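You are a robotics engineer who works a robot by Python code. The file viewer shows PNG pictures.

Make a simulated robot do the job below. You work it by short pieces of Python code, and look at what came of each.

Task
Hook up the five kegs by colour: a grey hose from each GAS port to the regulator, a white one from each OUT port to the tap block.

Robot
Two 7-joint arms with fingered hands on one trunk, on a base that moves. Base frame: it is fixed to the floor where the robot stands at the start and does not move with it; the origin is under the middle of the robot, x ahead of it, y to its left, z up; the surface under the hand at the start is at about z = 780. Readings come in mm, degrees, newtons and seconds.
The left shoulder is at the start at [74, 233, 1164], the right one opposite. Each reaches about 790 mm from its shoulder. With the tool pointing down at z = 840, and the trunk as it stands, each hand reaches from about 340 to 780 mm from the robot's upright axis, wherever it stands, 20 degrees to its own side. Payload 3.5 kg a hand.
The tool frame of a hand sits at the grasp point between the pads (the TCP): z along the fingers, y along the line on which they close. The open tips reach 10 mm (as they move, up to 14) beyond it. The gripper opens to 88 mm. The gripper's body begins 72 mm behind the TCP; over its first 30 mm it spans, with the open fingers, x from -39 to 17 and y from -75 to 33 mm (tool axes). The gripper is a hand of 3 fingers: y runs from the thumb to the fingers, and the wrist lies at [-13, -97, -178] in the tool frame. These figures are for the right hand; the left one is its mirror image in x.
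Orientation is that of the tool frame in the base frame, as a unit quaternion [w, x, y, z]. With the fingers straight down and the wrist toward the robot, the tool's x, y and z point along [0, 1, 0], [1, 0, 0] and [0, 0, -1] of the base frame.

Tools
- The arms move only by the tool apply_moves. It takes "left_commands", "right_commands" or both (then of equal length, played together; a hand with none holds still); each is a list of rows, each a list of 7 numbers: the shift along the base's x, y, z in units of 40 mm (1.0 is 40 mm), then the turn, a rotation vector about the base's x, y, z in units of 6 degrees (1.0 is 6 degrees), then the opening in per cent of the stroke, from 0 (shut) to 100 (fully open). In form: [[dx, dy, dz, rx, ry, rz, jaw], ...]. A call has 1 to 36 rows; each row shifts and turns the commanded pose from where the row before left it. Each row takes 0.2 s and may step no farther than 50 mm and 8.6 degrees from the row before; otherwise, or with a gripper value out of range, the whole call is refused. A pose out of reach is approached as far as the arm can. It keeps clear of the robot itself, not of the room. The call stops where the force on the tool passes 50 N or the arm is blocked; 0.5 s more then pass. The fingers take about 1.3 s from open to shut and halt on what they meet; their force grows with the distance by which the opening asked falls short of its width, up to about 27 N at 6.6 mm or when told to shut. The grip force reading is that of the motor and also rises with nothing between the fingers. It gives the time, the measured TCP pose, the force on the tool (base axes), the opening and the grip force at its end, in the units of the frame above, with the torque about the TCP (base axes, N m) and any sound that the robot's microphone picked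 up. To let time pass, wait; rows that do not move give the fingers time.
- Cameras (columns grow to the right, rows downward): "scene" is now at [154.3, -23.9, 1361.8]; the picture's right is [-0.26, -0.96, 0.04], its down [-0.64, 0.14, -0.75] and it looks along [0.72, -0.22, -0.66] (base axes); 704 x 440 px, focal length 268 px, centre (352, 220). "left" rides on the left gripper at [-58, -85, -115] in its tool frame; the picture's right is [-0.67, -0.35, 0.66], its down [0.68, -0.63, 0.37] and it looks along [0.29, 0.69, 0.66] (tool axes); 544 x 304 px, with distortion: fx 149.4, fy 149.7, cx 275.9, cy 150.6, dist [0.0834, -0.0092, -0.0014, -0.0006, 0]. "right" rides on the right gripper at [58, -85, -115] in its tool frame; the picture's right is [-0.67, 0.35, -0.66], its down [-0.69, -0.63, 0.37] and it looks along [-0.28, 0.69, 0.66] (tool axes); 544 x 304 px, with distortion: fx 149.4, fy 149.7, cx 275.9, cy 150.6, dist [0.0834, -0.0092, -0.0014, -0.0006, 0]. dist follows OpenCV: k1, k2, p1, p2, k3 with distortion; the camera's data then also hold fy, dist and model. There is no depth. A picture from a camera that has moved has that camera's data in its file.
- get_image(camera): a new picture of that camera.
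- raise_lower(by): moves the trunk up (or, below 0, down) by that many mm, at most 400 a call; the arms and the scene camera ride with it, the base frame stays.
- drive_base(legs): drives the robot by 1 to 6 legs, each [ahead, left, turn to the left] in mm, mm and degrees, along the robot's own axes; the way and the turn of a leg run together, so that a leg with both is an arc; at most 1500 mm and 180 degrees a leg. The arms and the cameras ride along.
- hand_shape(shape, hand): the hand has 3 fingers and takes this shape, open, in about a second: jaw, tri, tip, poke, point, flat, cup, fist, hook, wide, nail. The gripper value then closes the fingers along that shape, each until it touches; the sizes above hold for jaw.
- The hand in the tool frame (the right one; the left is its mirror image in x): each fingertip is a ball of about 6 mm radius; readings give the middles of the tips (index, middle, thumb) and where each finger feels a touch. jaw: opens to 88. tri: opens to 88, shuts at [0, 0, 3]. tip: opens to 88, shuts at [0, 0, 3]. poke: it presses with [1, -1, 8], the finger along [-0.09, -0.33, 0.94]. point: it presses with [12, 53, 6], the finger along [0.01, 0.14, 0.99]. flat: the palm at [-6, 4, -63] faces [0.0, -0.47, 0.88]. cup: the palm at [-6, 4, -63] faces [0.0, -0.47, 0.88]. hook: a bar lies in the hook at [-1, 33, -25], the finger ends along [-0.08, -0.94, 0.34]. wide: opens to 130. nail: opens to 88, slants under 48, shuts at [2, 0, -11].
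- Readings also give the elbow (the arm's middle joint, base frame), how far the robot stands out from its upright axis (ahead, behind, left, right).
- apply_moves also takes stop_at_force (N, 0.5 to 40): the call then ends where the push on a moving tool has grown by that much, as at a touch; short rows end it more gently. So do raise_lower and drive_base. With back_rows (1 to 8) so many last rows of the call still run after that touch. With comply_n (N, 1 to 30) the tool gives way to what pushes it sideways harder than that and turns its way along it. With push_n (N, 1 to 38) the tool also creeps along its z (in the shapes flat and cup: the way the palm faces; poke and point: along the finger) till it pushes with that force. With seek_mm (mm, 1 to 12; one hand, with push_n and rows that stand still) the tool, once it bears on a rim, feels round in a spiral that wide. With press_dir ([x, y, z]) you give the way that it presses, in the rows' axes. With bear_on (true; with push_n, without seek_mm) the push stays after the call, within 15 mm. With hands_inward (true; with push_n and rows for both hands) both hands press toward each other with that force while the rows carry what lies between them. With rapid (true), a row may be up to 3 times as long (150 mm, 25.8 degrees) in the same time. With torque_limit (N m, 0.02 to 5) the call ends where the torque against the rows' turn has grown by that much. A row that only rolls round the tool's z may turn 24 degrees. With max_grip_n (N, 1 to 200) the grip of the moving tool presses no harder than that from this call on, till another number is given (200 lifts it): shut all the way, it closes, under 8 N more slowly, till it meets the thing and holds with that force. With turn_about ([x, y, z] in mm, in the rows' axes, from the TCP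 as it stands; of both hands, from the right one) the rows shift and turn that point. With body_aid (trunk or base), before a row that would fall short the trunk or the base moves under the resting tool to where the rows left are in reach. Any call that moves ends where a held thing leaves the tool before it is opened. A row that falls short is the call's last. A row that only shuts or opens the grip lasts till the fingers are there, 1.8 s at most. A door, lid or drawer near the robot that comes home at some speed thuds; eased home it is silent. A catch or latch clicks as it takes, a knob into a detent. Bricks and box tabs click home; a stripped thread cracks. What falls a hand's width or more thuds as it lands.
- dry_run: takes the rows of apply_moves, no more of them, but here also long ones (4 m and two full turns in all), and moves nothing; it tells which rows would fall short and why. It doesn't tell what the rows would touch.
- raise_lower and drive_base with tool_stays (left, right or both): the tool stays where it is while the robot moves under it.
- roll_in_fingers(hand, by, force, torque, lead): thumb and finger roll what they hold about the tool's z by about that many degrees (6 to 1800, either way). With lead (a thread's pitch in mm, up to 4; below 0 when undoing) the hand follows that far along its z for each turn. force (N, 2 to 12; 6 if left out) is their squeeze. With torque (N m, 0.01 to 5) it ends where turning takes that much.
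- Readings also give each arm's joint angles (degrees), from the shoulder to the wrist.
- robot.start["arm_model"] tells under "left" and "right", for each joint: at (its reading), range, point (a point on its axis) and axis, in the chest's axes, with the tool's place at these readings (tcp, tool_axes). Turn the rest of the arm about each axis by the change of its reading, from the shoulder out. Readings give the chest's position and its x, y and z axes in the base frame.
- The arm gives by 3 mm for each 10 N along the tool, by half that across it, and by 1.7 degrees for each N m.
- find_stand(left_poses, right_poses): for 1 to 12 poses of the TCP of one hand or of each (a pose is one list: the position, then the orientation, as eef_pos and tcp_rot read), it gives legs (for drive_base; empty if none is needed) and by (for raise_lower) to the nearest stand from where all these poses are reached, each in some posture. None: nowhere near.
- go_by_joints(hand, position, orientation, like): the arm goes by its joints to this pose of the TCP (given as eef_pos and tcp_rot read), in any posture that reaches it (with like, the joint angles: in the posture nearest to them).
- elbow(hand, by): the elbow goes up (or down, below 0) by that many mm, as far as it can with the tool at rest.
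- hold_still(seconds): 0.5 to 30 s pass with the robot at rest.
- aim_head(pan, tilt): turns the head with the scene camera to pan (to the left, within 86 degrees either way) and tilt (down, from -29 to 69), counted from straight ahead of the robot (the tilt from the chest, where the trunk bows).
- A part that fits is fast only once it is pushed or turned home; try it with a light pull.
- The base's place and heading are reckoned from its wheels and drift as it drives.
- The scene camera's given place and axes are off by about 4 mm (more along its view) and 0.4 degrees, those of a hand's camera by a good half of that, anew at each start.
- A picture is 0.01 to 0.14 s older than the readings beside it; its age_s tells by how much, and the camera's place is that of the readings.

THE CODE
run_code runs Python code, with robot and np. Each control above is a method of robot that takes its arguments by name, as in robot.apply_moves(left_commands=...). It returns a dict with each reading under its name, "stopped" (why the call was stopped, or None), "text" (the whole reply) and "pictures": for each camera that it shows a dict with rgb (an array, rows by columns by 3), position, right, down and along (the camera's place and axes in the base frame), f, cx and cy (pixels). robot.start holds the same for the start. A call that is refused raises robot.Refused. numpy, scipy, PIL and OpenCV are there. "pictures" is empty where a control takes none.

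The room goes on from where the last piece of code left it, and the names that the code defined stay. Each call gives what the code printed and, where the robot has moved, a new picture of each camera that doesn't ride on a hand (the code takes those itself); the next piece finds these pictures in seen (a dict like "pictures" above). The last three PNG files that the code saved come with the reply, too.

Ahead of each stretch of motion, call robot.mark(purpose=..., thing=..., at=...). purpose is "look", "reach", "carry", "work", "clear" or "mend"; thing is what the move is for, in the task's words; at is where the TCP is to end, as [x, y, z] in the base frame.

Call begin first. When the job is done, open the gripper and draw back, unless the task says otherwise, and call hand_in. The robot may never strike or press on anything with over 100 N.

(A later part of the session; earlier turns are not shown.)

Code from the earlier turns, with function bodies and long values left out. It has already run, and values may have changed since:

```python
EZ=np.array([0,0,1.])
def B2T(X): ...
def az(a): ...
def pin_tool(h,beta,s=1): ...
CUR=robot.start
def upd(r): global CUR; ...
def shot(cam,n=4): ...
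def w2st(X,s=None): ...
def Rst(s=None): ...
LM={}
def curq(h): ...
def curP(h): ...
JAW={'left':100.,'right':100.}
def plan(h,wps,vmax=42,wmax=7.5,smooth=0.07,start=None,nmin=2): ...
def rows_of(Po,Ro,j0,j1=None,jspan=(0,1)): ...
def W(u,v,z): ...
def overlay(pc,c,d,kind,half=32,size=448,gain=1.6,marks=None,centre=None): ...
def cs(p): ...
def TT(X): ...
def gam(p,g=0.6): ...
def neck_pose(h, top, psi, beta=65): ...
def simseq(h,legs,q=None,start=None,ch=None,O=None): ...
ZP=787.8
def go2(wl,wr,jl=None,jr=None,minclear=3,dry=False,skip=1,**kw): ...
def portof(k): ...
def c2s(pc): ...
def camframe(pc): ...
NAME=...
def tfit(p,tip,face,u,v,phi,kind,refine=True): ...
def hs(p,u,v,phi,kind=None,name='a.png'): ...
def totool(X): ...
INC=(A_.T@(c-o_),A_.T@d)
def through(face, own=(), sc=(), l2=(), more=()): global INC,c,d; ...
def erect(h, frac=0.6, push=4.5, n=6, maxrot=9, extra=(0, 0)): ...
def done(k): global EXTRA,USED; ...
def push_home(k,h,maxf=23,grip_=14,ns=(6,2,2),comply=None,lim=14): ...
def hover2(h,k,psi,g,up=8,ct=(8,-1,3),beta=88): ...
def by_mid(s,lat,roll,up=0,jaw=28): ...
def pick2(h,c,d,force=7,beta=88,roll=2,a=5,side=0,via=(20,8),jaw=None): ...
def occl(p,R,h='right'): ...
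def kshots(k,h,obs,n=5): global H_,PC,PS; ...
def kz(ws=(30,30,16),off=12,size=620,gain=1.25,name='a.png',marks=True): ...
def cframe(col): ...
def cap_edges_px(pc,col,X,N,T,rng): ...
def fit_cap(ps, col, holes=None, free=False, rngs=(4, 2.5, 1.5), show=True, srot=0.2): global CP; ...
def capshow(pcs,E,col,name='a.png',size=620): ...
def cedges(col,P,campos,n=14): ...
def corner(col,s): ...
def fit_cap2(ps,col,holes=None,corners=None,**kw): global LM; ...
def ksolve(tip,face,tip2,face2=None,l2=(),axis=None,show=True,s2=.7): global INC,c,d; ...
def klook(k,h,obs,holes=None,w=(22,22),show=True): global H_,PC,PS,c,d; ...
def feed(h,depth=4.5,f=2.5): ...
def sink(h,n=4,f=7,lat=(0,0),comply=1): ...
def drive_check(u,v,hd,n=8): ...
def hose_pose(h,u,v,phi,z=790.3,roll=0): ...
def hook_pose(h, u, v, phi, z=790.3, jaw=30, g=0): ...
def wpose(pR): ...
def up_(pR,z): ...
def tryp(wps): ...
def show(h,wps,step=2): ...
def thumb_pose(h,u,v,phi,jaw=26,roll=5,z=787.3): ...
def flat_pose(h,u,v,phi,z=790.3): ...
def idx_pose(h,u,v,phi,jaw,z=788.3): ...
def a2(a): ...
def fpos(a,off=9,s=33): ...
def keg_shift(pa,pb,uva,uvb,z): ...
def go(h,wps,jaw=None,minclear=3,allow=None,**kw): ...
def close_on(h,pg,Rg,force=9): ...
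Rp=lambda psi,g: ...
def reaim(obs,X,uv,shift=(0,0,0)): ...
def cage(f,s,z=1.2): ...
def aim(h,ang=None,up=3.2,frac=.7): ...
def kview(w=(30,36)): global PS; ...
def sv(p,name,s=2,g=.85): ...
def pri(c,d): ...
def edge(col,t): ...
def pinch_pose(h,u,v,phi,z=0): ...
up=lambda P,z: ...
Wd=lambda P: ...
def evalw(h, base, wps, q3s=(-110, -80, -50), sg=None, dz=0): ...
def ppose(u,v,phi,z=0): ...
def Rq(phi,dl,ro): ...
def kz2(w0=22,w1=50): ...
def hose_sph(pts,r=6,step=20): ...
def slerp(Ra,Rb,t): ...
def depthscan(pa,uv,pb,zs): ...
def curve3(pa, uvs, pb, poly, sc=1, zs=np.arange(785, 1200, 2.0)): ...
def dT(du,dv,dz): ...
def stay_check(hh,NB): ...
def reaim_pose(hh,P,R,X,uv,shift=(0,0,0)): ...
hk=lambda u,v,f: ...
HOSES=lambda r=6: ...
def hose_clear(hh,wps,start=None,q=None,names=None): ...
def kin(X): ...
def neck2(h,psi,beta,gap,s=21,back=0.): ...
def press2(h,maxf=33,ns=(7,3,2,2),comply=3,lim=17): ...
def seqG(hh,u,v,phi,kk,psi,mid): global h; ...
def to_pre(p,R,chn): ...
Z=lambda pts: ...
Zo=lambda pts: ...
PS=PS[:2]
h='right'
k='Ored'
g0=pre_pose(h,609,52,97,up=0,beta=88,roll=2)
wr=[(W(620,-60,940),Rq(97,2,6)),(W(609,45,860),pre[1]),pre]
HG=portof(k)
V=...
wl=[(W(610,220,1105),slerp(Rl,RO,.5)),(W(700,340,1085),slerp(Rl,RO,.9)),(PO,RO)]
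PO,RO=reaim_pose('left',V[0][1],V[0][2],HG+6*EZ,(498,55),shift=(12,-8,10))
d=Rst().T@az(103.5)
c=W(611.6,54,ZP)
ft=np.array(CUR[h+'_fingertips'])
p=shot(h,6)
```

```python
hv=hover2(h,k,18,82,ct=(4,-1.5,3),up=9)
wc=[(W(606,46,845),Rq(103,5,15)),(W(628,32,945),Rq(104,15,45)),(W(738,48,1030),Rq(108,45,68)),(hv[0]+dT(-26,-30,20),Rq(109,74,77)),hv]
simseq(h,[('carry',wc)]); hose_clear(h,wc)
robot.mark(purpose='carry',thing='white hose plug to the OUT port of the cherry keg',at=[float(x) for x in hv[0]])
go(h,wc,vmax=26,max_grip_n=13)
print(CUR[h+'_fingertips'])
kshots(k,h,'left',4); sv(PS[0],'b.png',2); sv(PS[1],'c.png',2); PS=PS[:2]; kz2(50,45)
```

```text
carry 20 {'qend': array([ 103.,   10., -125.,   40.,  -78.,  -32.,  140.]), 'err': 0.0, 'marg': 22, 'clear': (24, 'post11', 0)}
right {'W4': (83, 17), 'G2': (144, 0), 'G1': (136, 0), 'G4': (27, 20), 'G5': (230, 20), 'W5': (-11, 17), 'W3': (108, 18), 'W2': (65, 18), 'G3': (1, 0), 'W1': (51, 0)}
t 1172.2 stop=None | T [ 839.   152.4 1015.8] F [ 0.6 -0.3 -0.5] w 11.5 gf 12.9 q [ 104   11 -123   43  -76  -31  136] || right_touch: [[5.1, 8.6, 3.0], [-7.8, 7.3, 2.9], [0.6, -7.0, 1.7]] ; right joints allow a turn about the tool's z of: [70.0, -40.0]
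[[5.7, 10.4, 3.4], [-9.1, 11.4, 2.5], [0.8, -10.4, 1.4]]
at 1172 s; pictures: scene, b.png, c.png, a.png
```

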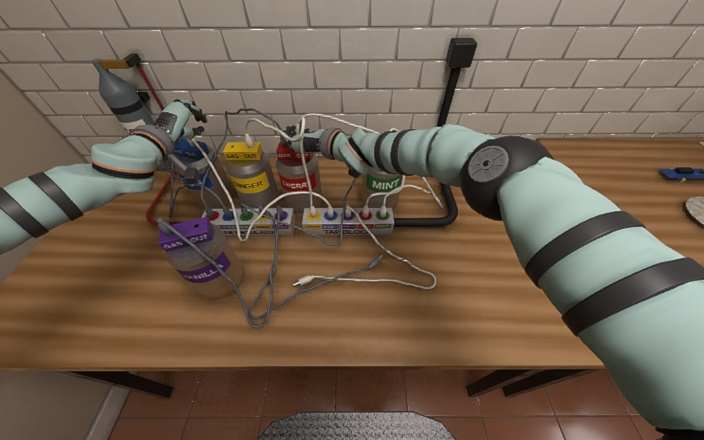

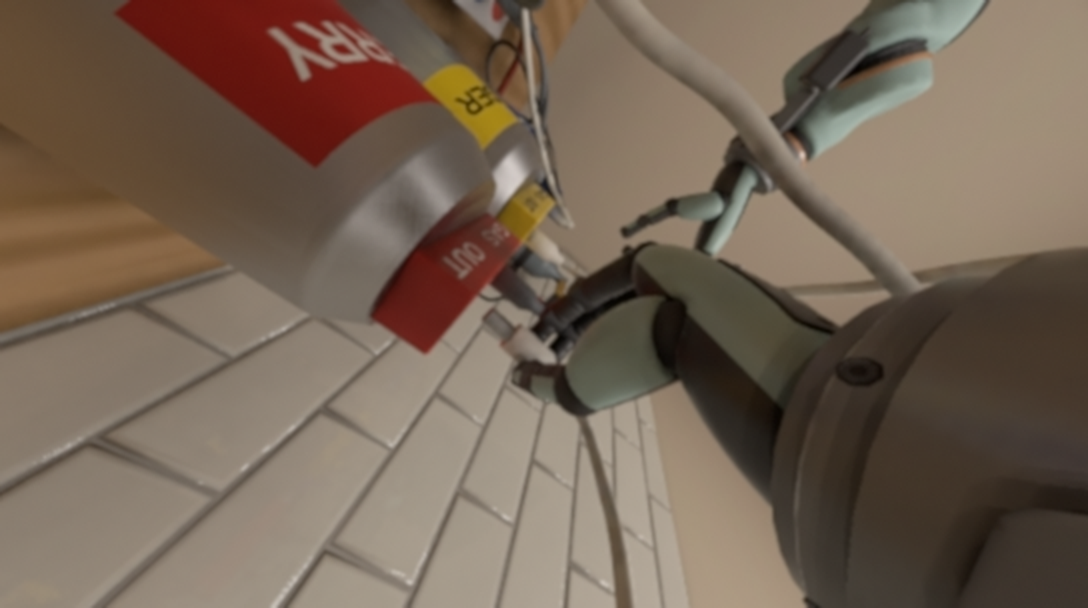

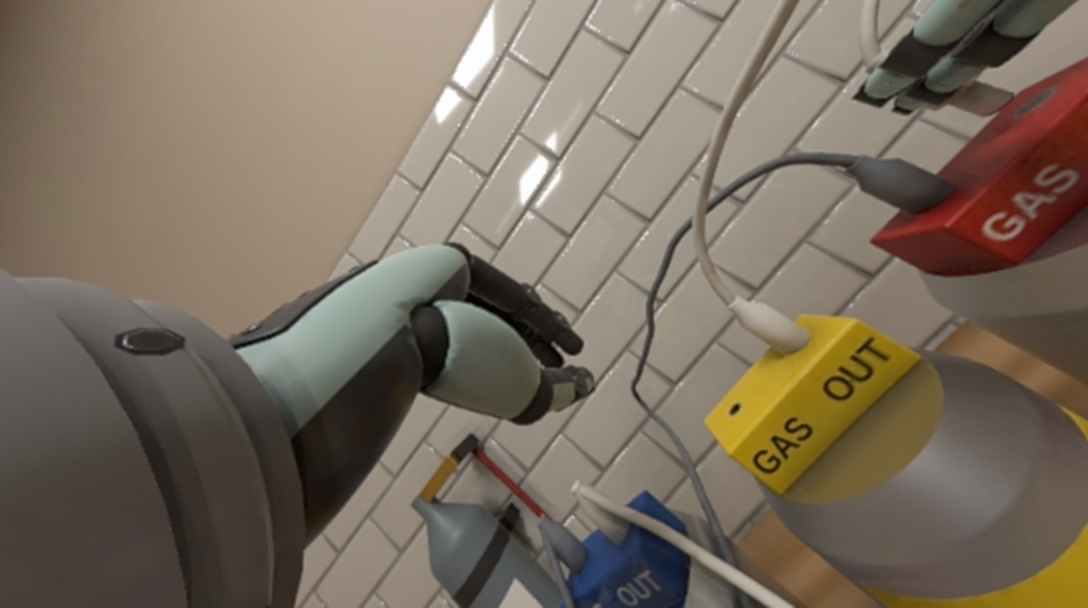

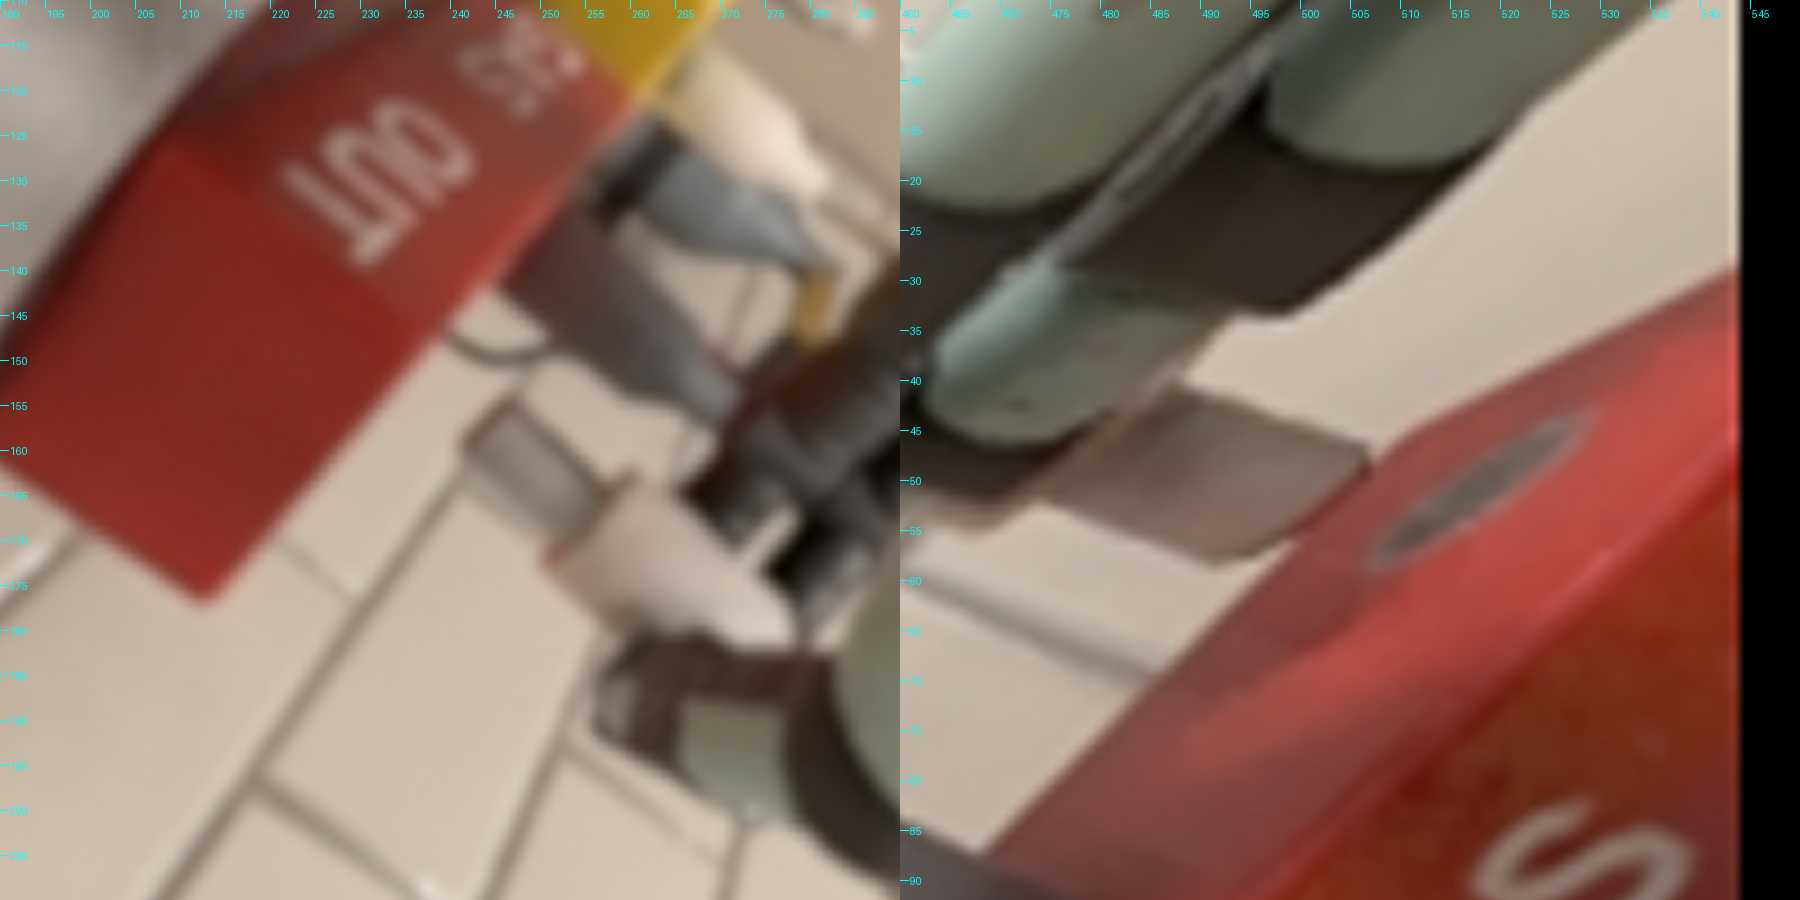

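```python
pcs,E=fit_cap2(PS,'red',holes={1:{'Ored':(517.8,51)}},corners={0:{'FR':(238.5,148),'BR':(212.5,177.7)}})
PC=[c2s(p) for p in pcs]; H_=w2st(LM[k]); pp,RR=curP(h); c=pp+RR@np.array([4,-1.5,3]); d=RR@pin_tool(h,88)
ksolve((244,157.7),(255.3,167.5),(499.2,52.3),l2=[(481.5,46.3)],s2=.9)
```

```text
right 9 shift [ 5.2  4.5 -1.2] [-0.13 -0.23  0.12]
left 20 shift [ 3.4 -1.9 -0.5] [0.03 0.02 0.01]
[40.97 19.22 30.   -1.07 -0.16]
res [-0.8 -0.5  1.6  1.4  0.8  0.7 -0.6] tip sd [0.4 0.4 0.3]
beta 86 dir [-0.07 -0.02 -1.  ] tip-hole [0.5 5.5 8.3]
at 1172 s; pictures: a.png
```

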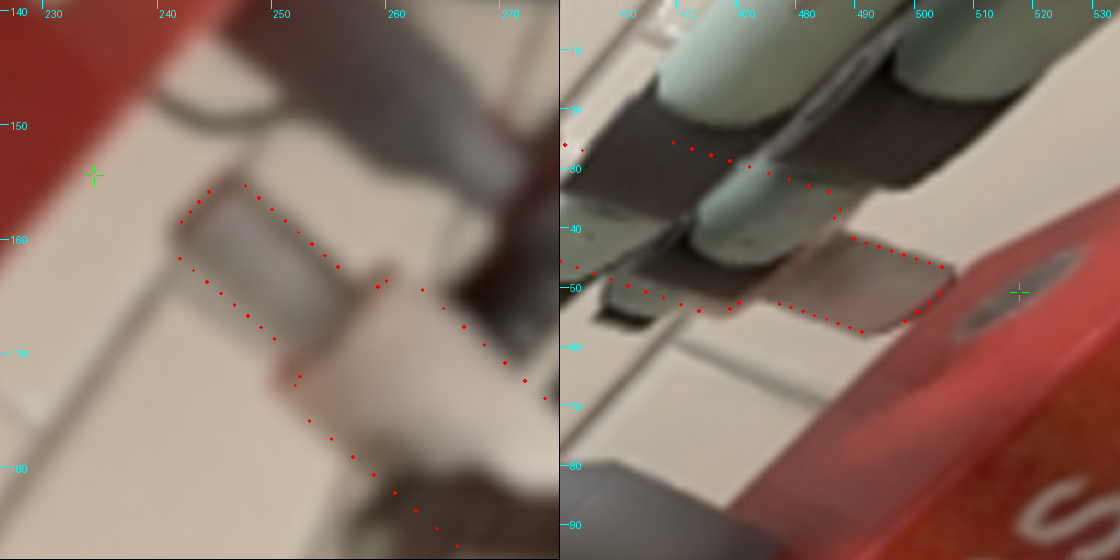

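```python
robot.mark(purpose='work',thing='put the plug into the port '+NAME[k],at=[float(x) for x in portof(k)+np.array([0,0,25])])
aim(h,2.5,up=3.5)
kshots(k,h,'left',4); PS=PS[:2]; kz2(40,32)
```

```text
t 1173.3 stop=None | T [ 835.4  147.1 1009.4] F [-1.1 -0.7 -0.7] w 11.5 gf 13.0 q [ 102   13 -121   45  -73  -33  130] || right_touch: [[5.0, 8.5, 3.1], [-8.2, 6.5, 2.9], [1.5, -6.4, 0.9]] ; right joints allow a turn about the tool's z of: [60.0, -40.0]
at 1173 s; pictures: scene, a.png
```

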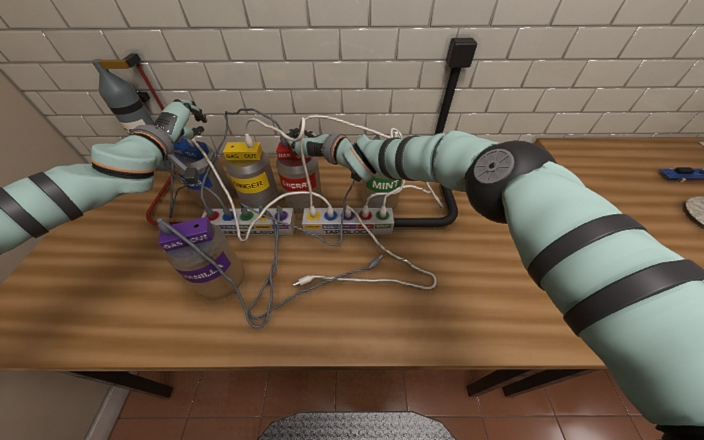

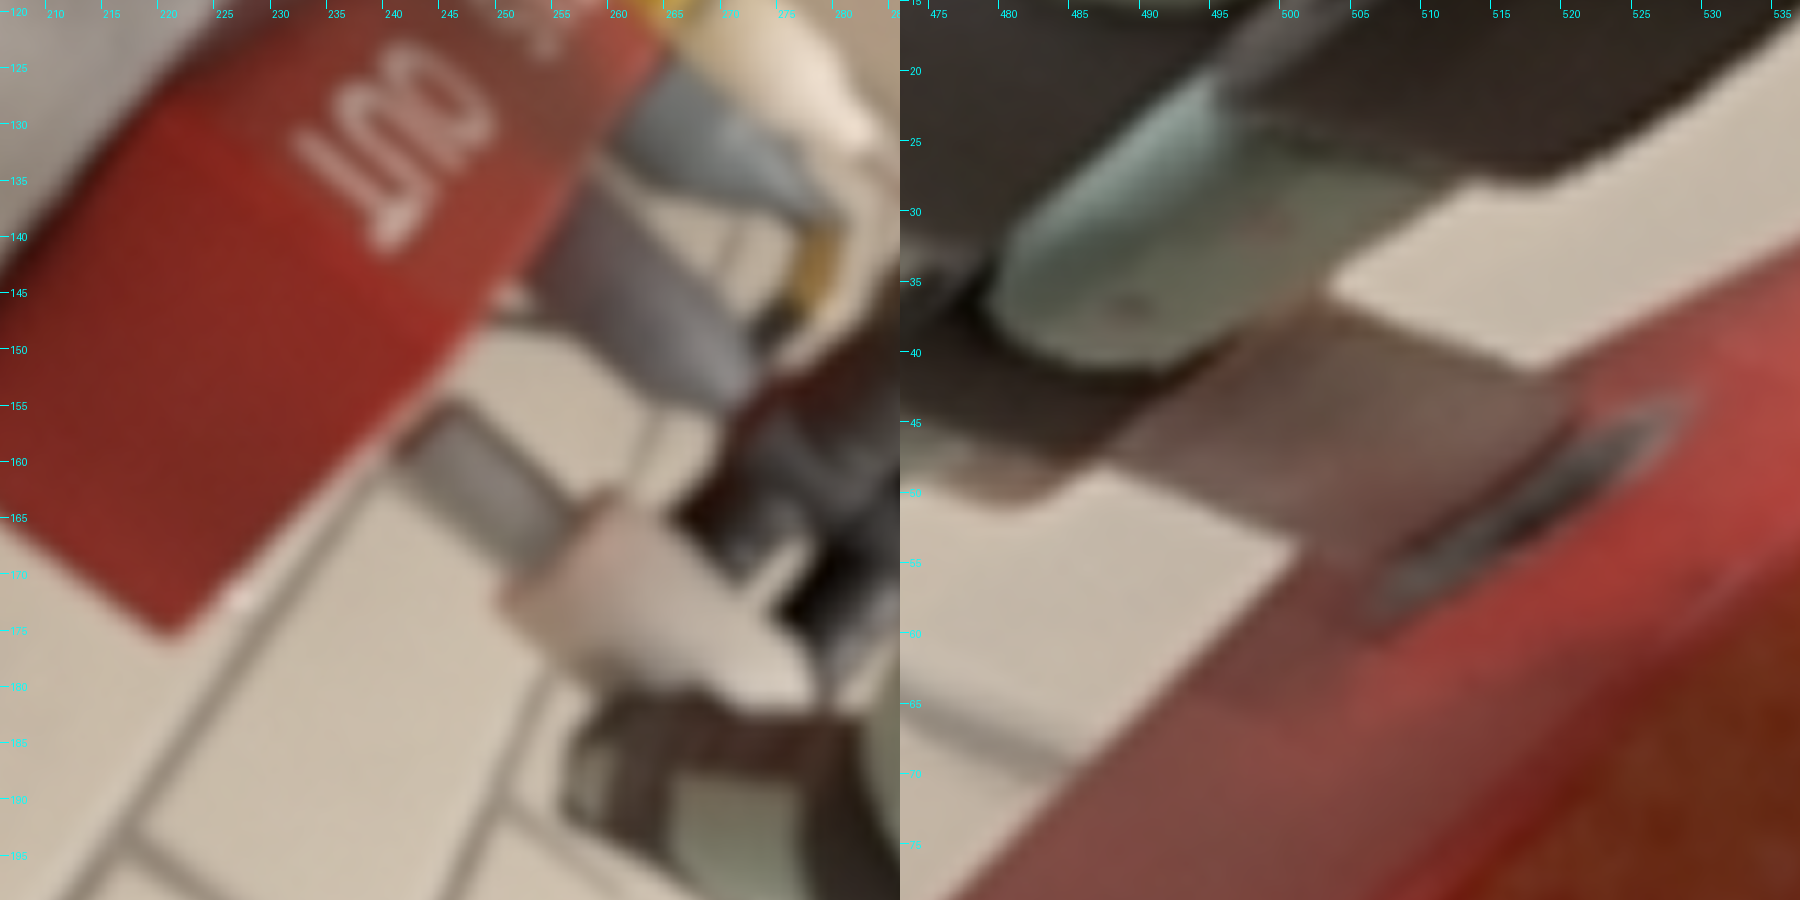

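```python
pcs,E=fit_cap2(PS,'red',holes={1:{'Ored':(518.2,51)}},corners={0:{'FR':(246,151.5),'BR':(221,176.8)}})
PC=[c2s(p) for p in pcs]; H_=w2st(LM[k]); o_,A_=camframe(PC[0]); c=o_+A_@INC[0]; d=A_@INC[1]
ksolve((244,157.7),(255.3,167.5),(513.3,49.2),l2=[(495.5,42.4)],s2=.9)
```

```text
right 9 shift [-2.4 -1.2 -1.7] [-0.11 -0.08 -0.09]
left 20 shift [ 3.5 -2.  -0.4] [0.01 0.06 0.04]
[40.97 19.22 30.   -1.07 -0.16]
res [-0.4 -0.3  0.6  0.5  0.2  0.1 -0.2] tip sd [0.4 0.4 0.3]
beta 86 dir [-0.03 -0.01 -1.  ] tip-hole [-0.5  0.6  3.5]
at 1173 s; pictures: a.png
```

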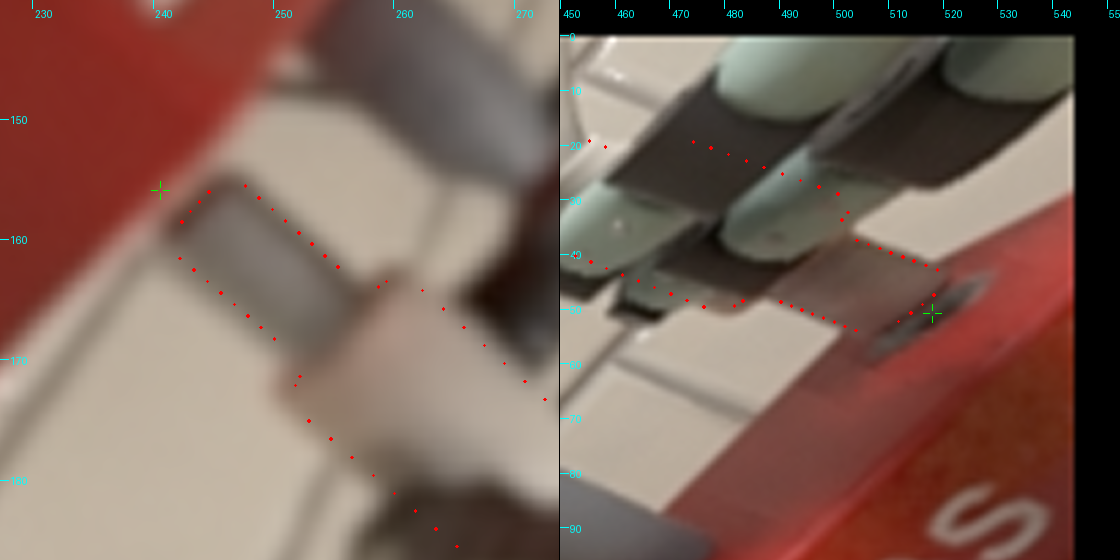

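```python
feed(h); kview((28,32))
```

```text
free [ 1.4 -2.3 -5.4] depth by kinematics 1.9 [0.9 0.5 1.5] [[5.0, 12.3, 3.0], [-9.1, 11.4, 2.5], [0.8, -10.4, 1.4]] []
at 1175 s; pictures: scene, a.png
```

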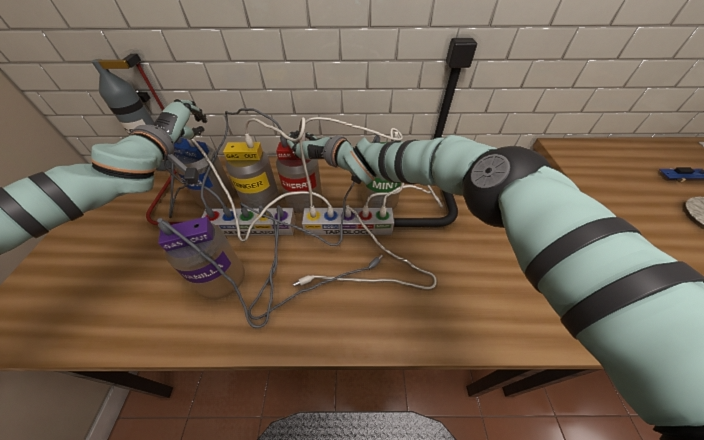

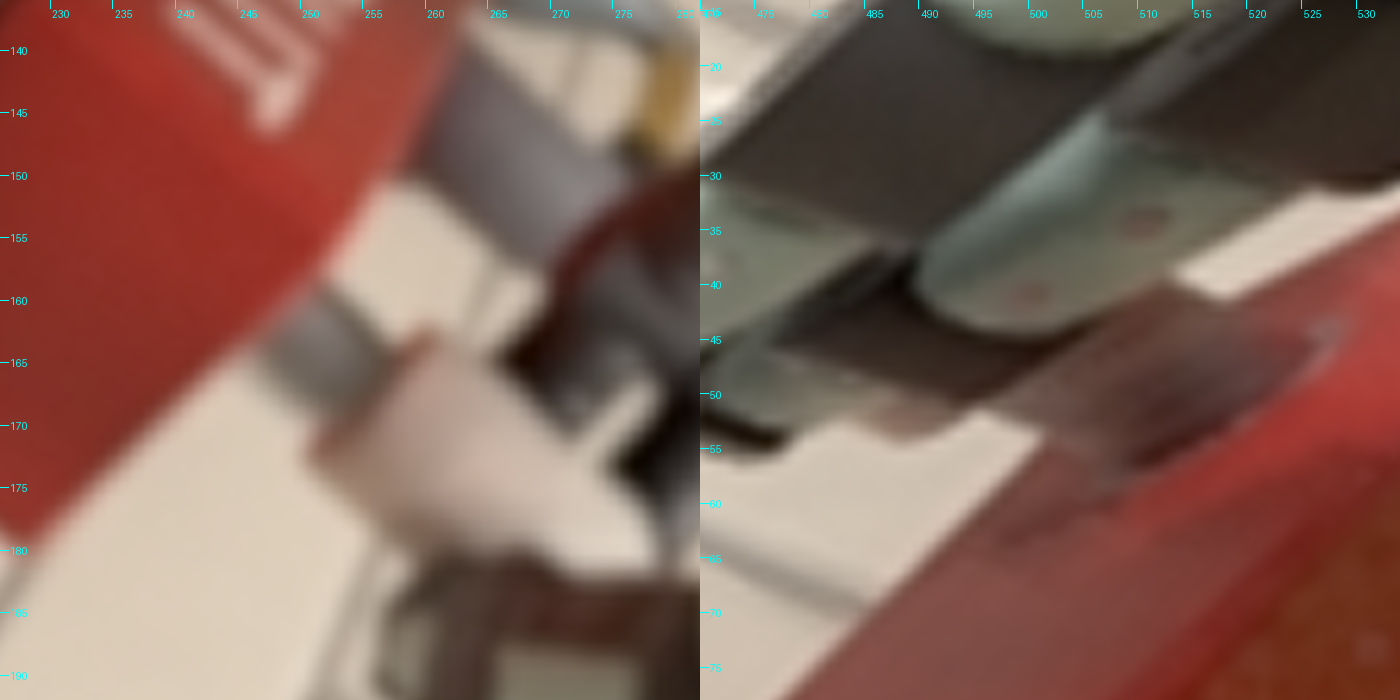

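```python
sink(h,n=5); kview((28,32))
```

```text
free [-2.   0.8 -6.8] [-0.7  0.7  6.9] [[5.0, 12.3, 3.0], [-9.1, 11.4, 2.5], [0.2, -11.1, 2.3]] []
at 1176 s; pictures: scene, a.png
```

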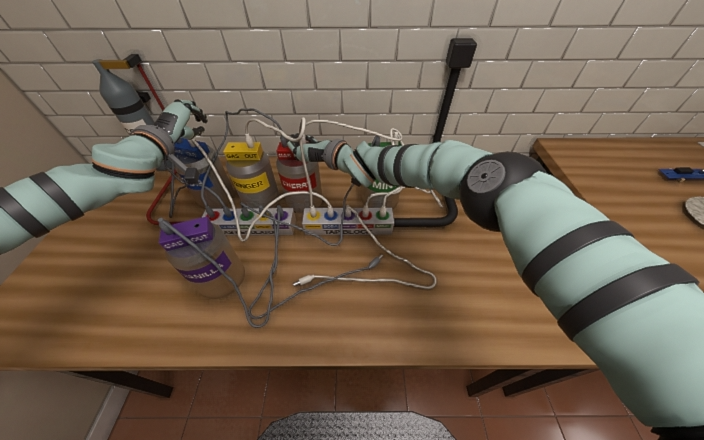

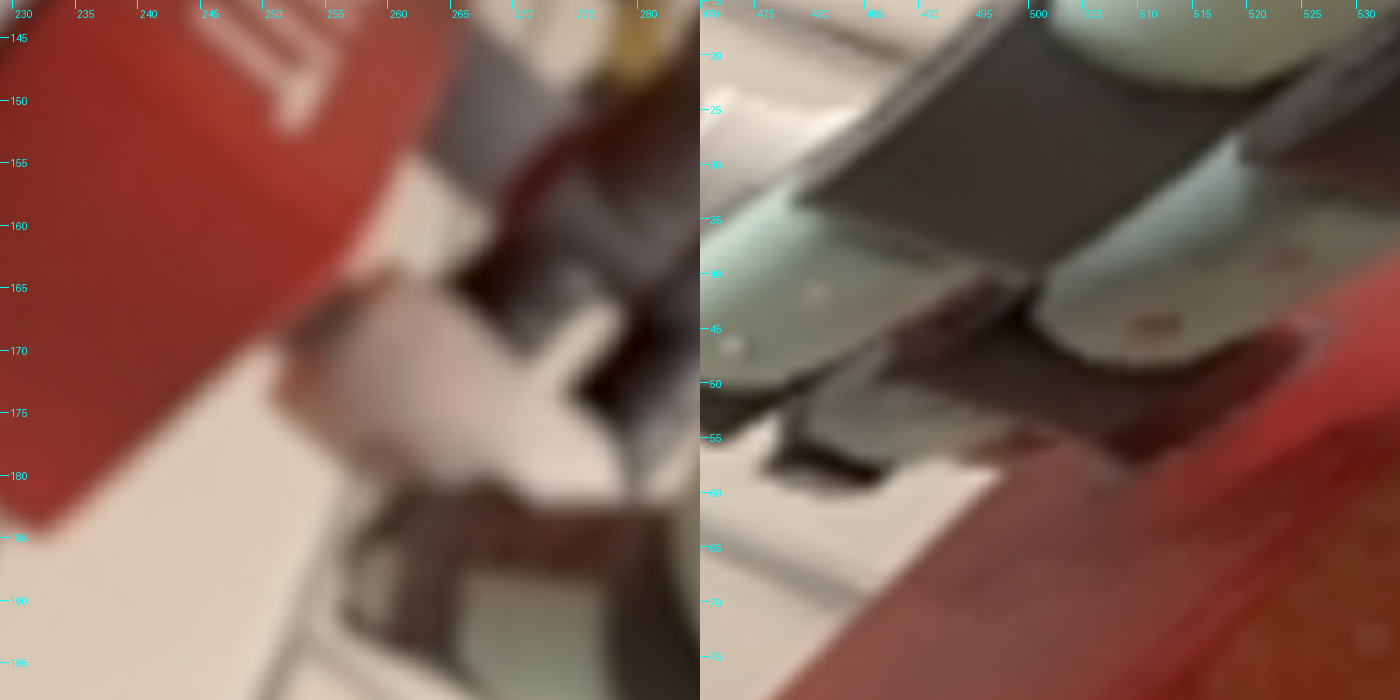

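```python
ok=push_home(k,h,maxf=27,grip_=24,comply=1.5,lim=9); print(ok); kview((28,32))
```

```text
False F [-0.08  4.55 19.  ] moved [ 0.55  1.69 -4.3 ] [] [[12.7, 9.3, 2.8], [-9.2, 11.4, 3.5], [-3.0, -9.4, 1.7]]
False F [-0.14  3.57 24.3 ] moved [-1.87  2.19 -6.5 ] [] [[12.2, 9.3, 3.3], [-8.7, 10.6, 3.2], [-3.5, -10.4, 1.9]]
False F [-0.54  4.06 28.3 ] moved [-1.31  2.4  -4.6 ] [] [[12.2, 9.3, 3.3], [-8.7, 10.6, 3.2], [-4.1, -11.2, 2.2]]
False
at 1180 s; pictures: scene, a.png
```

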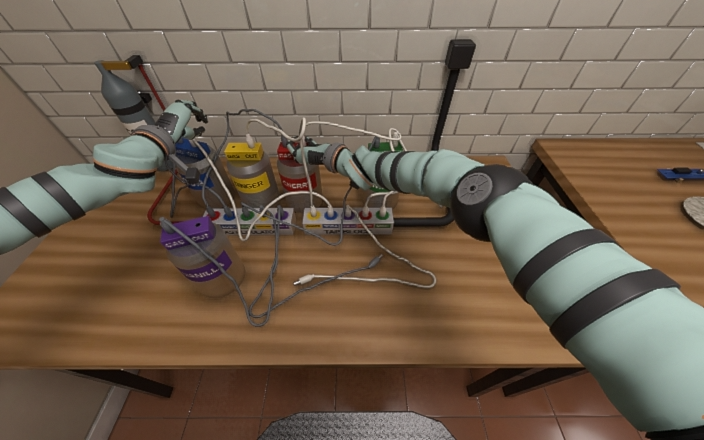

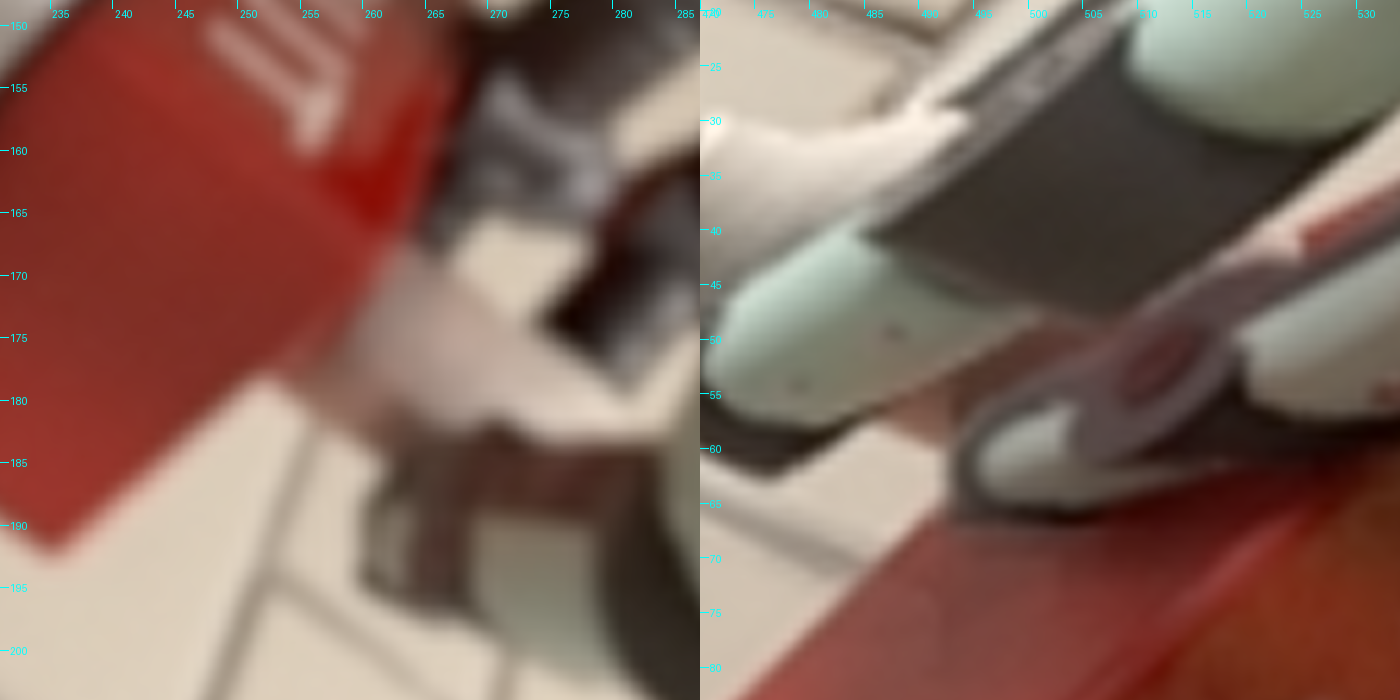

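```python
def neck3(h,Hk,psi,beta,gap,s=21,back=0.,dry=False):
    top=Hk+(13+gap+s)*EZ; pn,Rn_=neck_pose(h,top-back*(Rst().T@az(psi)),psi,beta)
    if dry: show(h,[(pn,Rn_),(pn-10*EZ,Rn_)],1); hose_clear(h,[(pn,Rn_)]); return
    f=np.array(CUR[h+'_force']); rel=np.r_[f[:2]*.15,f[2]*.3]
    r=upd(robot.apply_moves(**{h+'_commands':[list(rel/80)+[0,0,0,14],list(rel/80)+[0,0,0,23]]})); JAW[h]=23
    go(h,[(pn,Rn_)],vmax=9,wmax=4,jaw=19,check=False); off=curP(h)[0]-pn; print('neck off',B2T(off).round(1))
    return pn,Rn_
Hk=W(837.3,147.0,973.2); print(TT(curP(h)[0]),curq(h))
neck3(h,Hk,16,68,4,dry=True); print(robot.dry_run(right_commands=rows_of(*plan(h,[neck_pose(h,Hk+38*EZ,16,68)]),0,19))['text'])
```

```text
[833.5 148.  992.6] [  98.     9.  -121.8   37.2  -76.4  -36.1  134.9]
0 [834. 148. 993.] [  98.    8. -122.   36.  -77.  -36.  136.] 0.0 (9, 'red', 0) elbow [ 475. -138. 1138.]
1 [834. 148. 995.] [  98.    9. -122.   37.  -77.  -35.  138.] 0.0 (12, 'red', 0) elbow [ 475. -139. 1143.]
2 [ 835.  147. 1001.] [ 100.   10. -122.   39.  -76.  -32.  142.] 0.0 (21, 'red', 2) elbow [ 477. -141. 1154.]
3 [ 836.  147. 1008.] [ 102.   11. -121.   40.  -76.  -29.  148.] 0.0 (27, 'post11', 0) elbow [ 478. -141. 1165.]
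4 [ 836.  147. 1012.] [ 103.   11. -122.   41.  -77.  -26.  154.] 0.0 (27, 'post11', 0) elbow [ 478. -141. 1172.]
5 [ 836.  147. 1004.] [ 103.   10. -122.   39.  -78.  -26.  157.] 0.0 (24, 'red', 2) elbow [ 477. -139. 1168.]
right {'W4': (68, 0), 'G2': (146, 0), 'G1': (123, 0), 'G4': (30, 3), 'G5': (218, 0), 'W5': (-1, 0), 'W3': (87, 0), 'W2': (40, 0), 'G3': (12, 0), 'W1': (53, 0)}
every row is in reach
right fingertips at the last pose, as now bent (base frame): [[835.0, -141.0, 991.0], [843.0, -146.0, 1010.0], [837.0, -165.0, 1001.0]]
at 1180 s; pictures: scene
```

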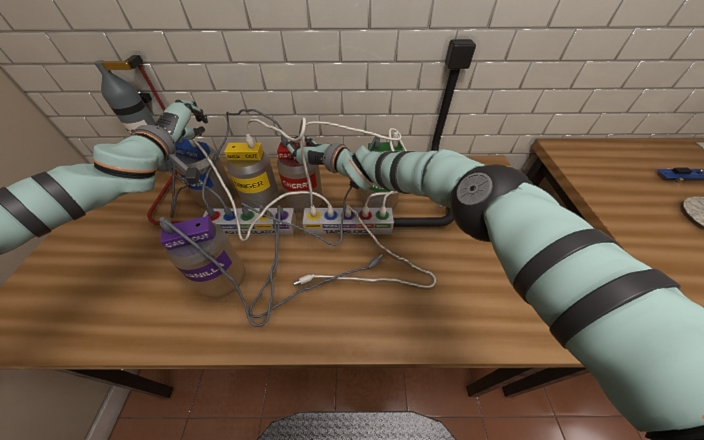

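```python
robot.mark(purpose='mend',thing='grip the cherry OUT plug at its neck',at=[float(x) for x in Hk+38*EZ])
pn,Rn_=neck3(h,Hk,14,73,4)
kshots(k,h,'left',4); PS=PS[:2]; kz2(44,45)
```

```text
t 1182.5 stop=None | T [ 837.6  145.5 1012. ] F [-0.   0.1  0.3] w 16.6 gf 0.0 q [ 102   15 -113   49  -62  -26  127] || right joints allow a turn about the tool's z of: [90.0, -30.0]
neck off [ 1.4 -1.  -2.2]
at 1182 s; pictures: scene, a.png
```

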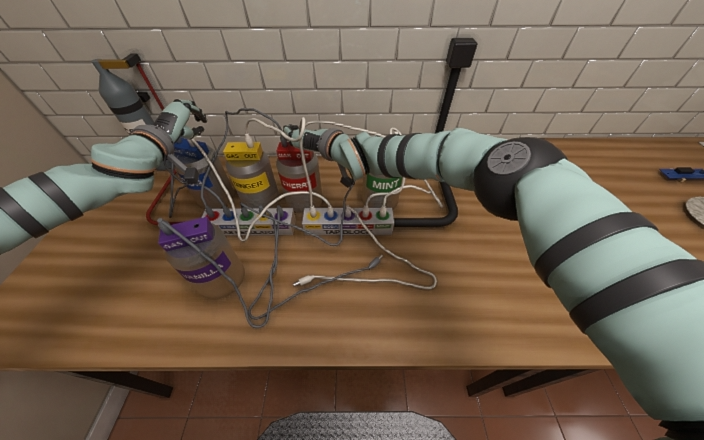

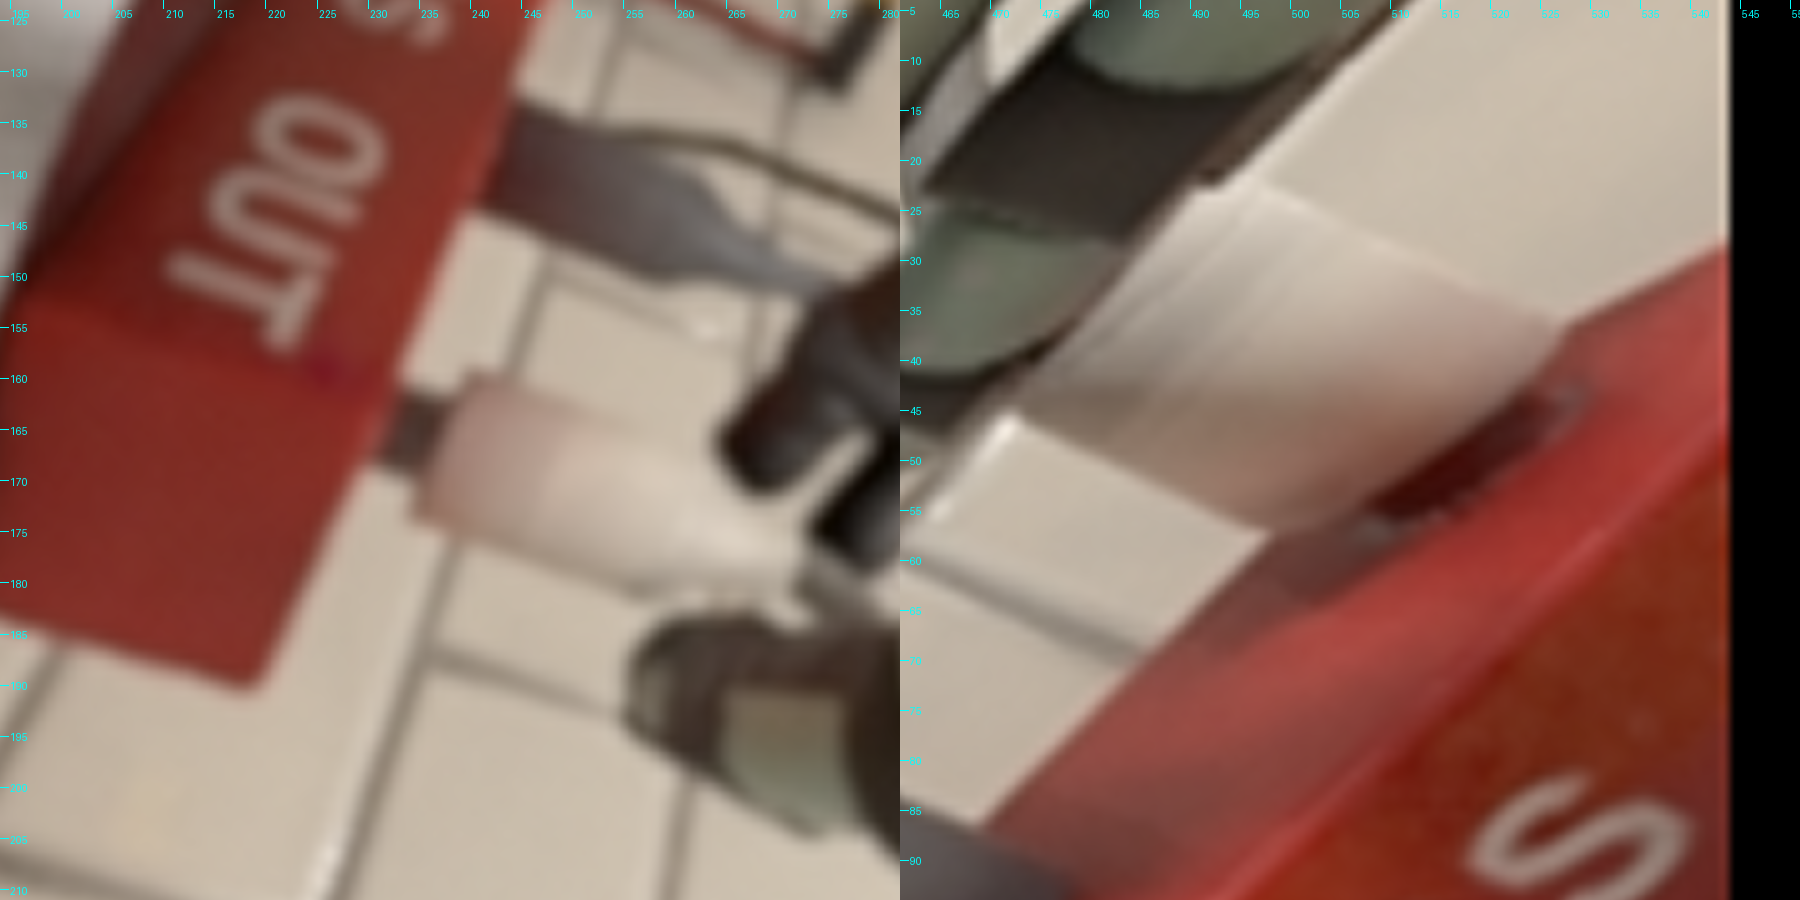

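```python
s_=dT(-1.3,0.3,0.3)
r=upd(robot.apply_moves(**{h+'_commands':[list(s_/40)+[0,0,0,8],[0,0,0,0,0,0,0]]},max_grip_n=19)); JAW[h]=0
print(B2T(r[h+'_force']).round(1),r[h+'_ft_torque'],r[h+'_fingertips'],r[h+'_touch'])
kview((34,45))
```

```text
[0.  0.9 1.4] [-0.03, 0.01, 0.0] [[4.8, 9.3, 3.9], [-9.2, 4.7, 4.3], [0.1, -12.6, 3.5]] [None, None, [2.9, -7.7, 3.3]]
at 1184 s; pictures: scene, a.png
```

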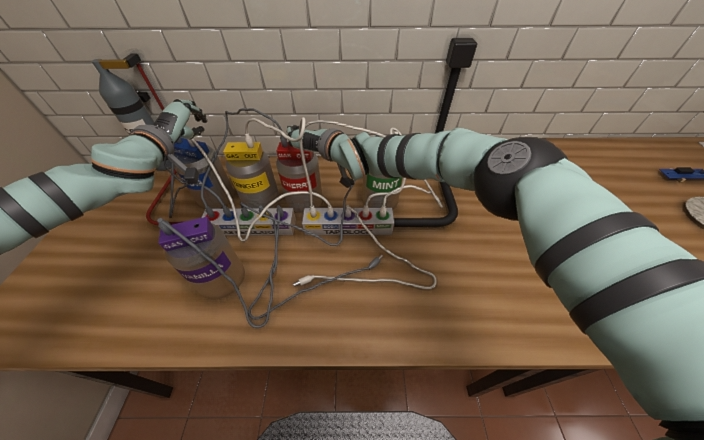

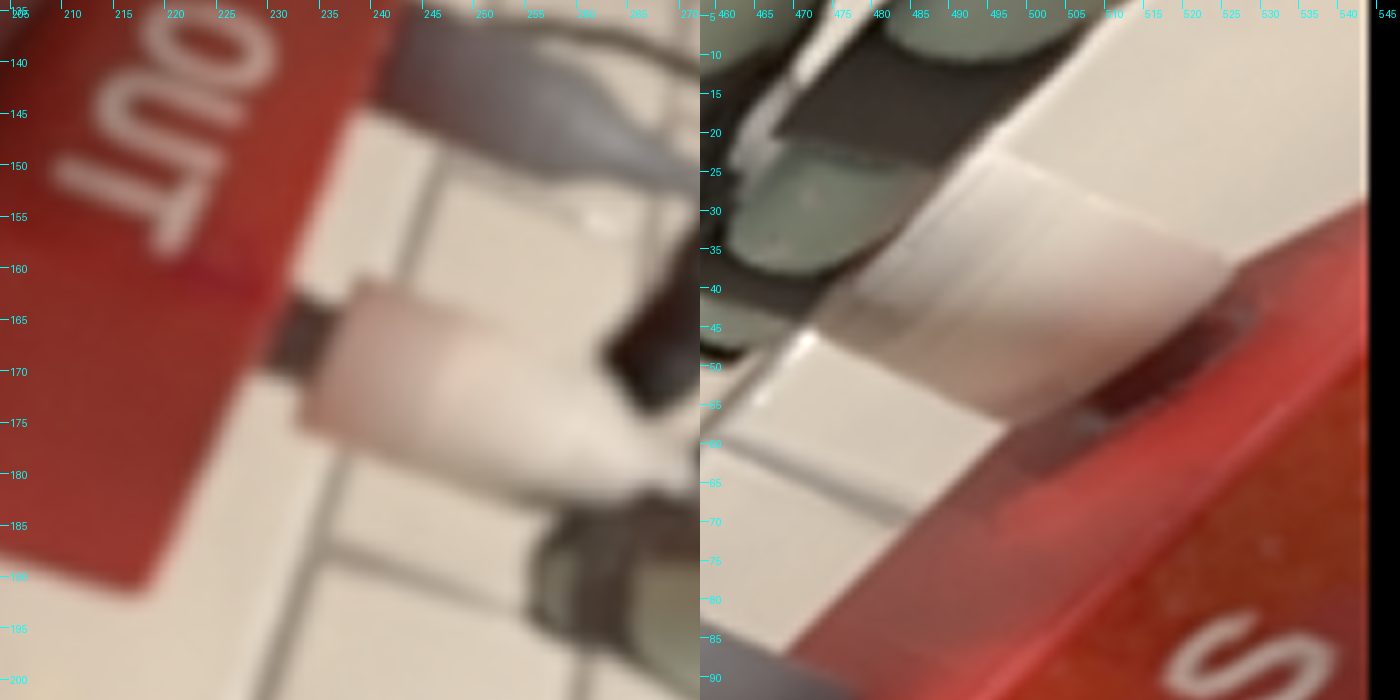

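```python
s_=-1.5*(Rst().T@az(104))
r=upd(robot.apply_moves(**{h+'_commands':[list(s_/40)+[0,0,0,0],[0,0,0,0,0,0,0]]},max_grip_n=19))
print(B2T(r[h+'_force']).round(1),r[h+'_ft_torque'],r[h+'_fingertips'],r[h+'_touch'],r[h+'_grip_force'])
```

```text
[0.  1.9 2.3] [-0.01, 0.01, -0.01] [[5.6, 7.9, 3.3], [-8.8, 2.6, 2.8], [-1.1, -8.3, 1.7]] [[5.2, 4.7, 4.3], None, [2.3, -5.3, 1.3]] 13.9
at 1185 s; pictures: scene
```

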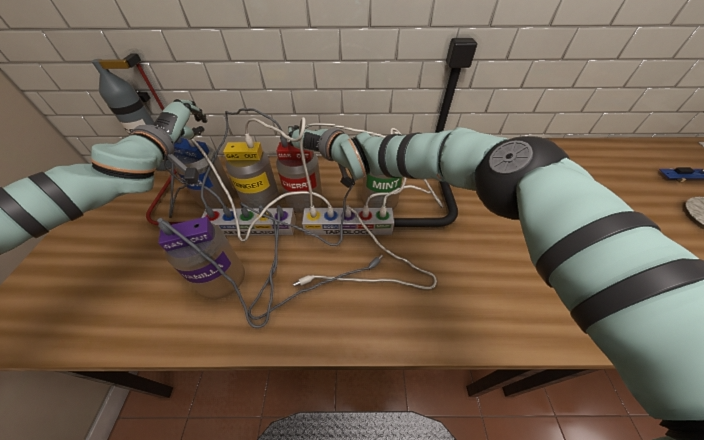

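```python
robot.mark(purpose='work',thing='press the plug home in the port '+NAME[k],at=[float(x) for x in curP(h)[0]-8*EZ])
ok=press2(h,comply=1.5); print(ok)
if ok: done(k)
kview((34,45))
```

```text
False F [ 0.8  2.1 13.8] moved [-0.1  1.4 -4. ] ['heard: snap'] [[6.3, 9.0, 3.8], [-9.7, -1.7, 3.5], [-1.8, -5.1, 1.8]]
True
at 1186 s; pictures: scene, a.png
```

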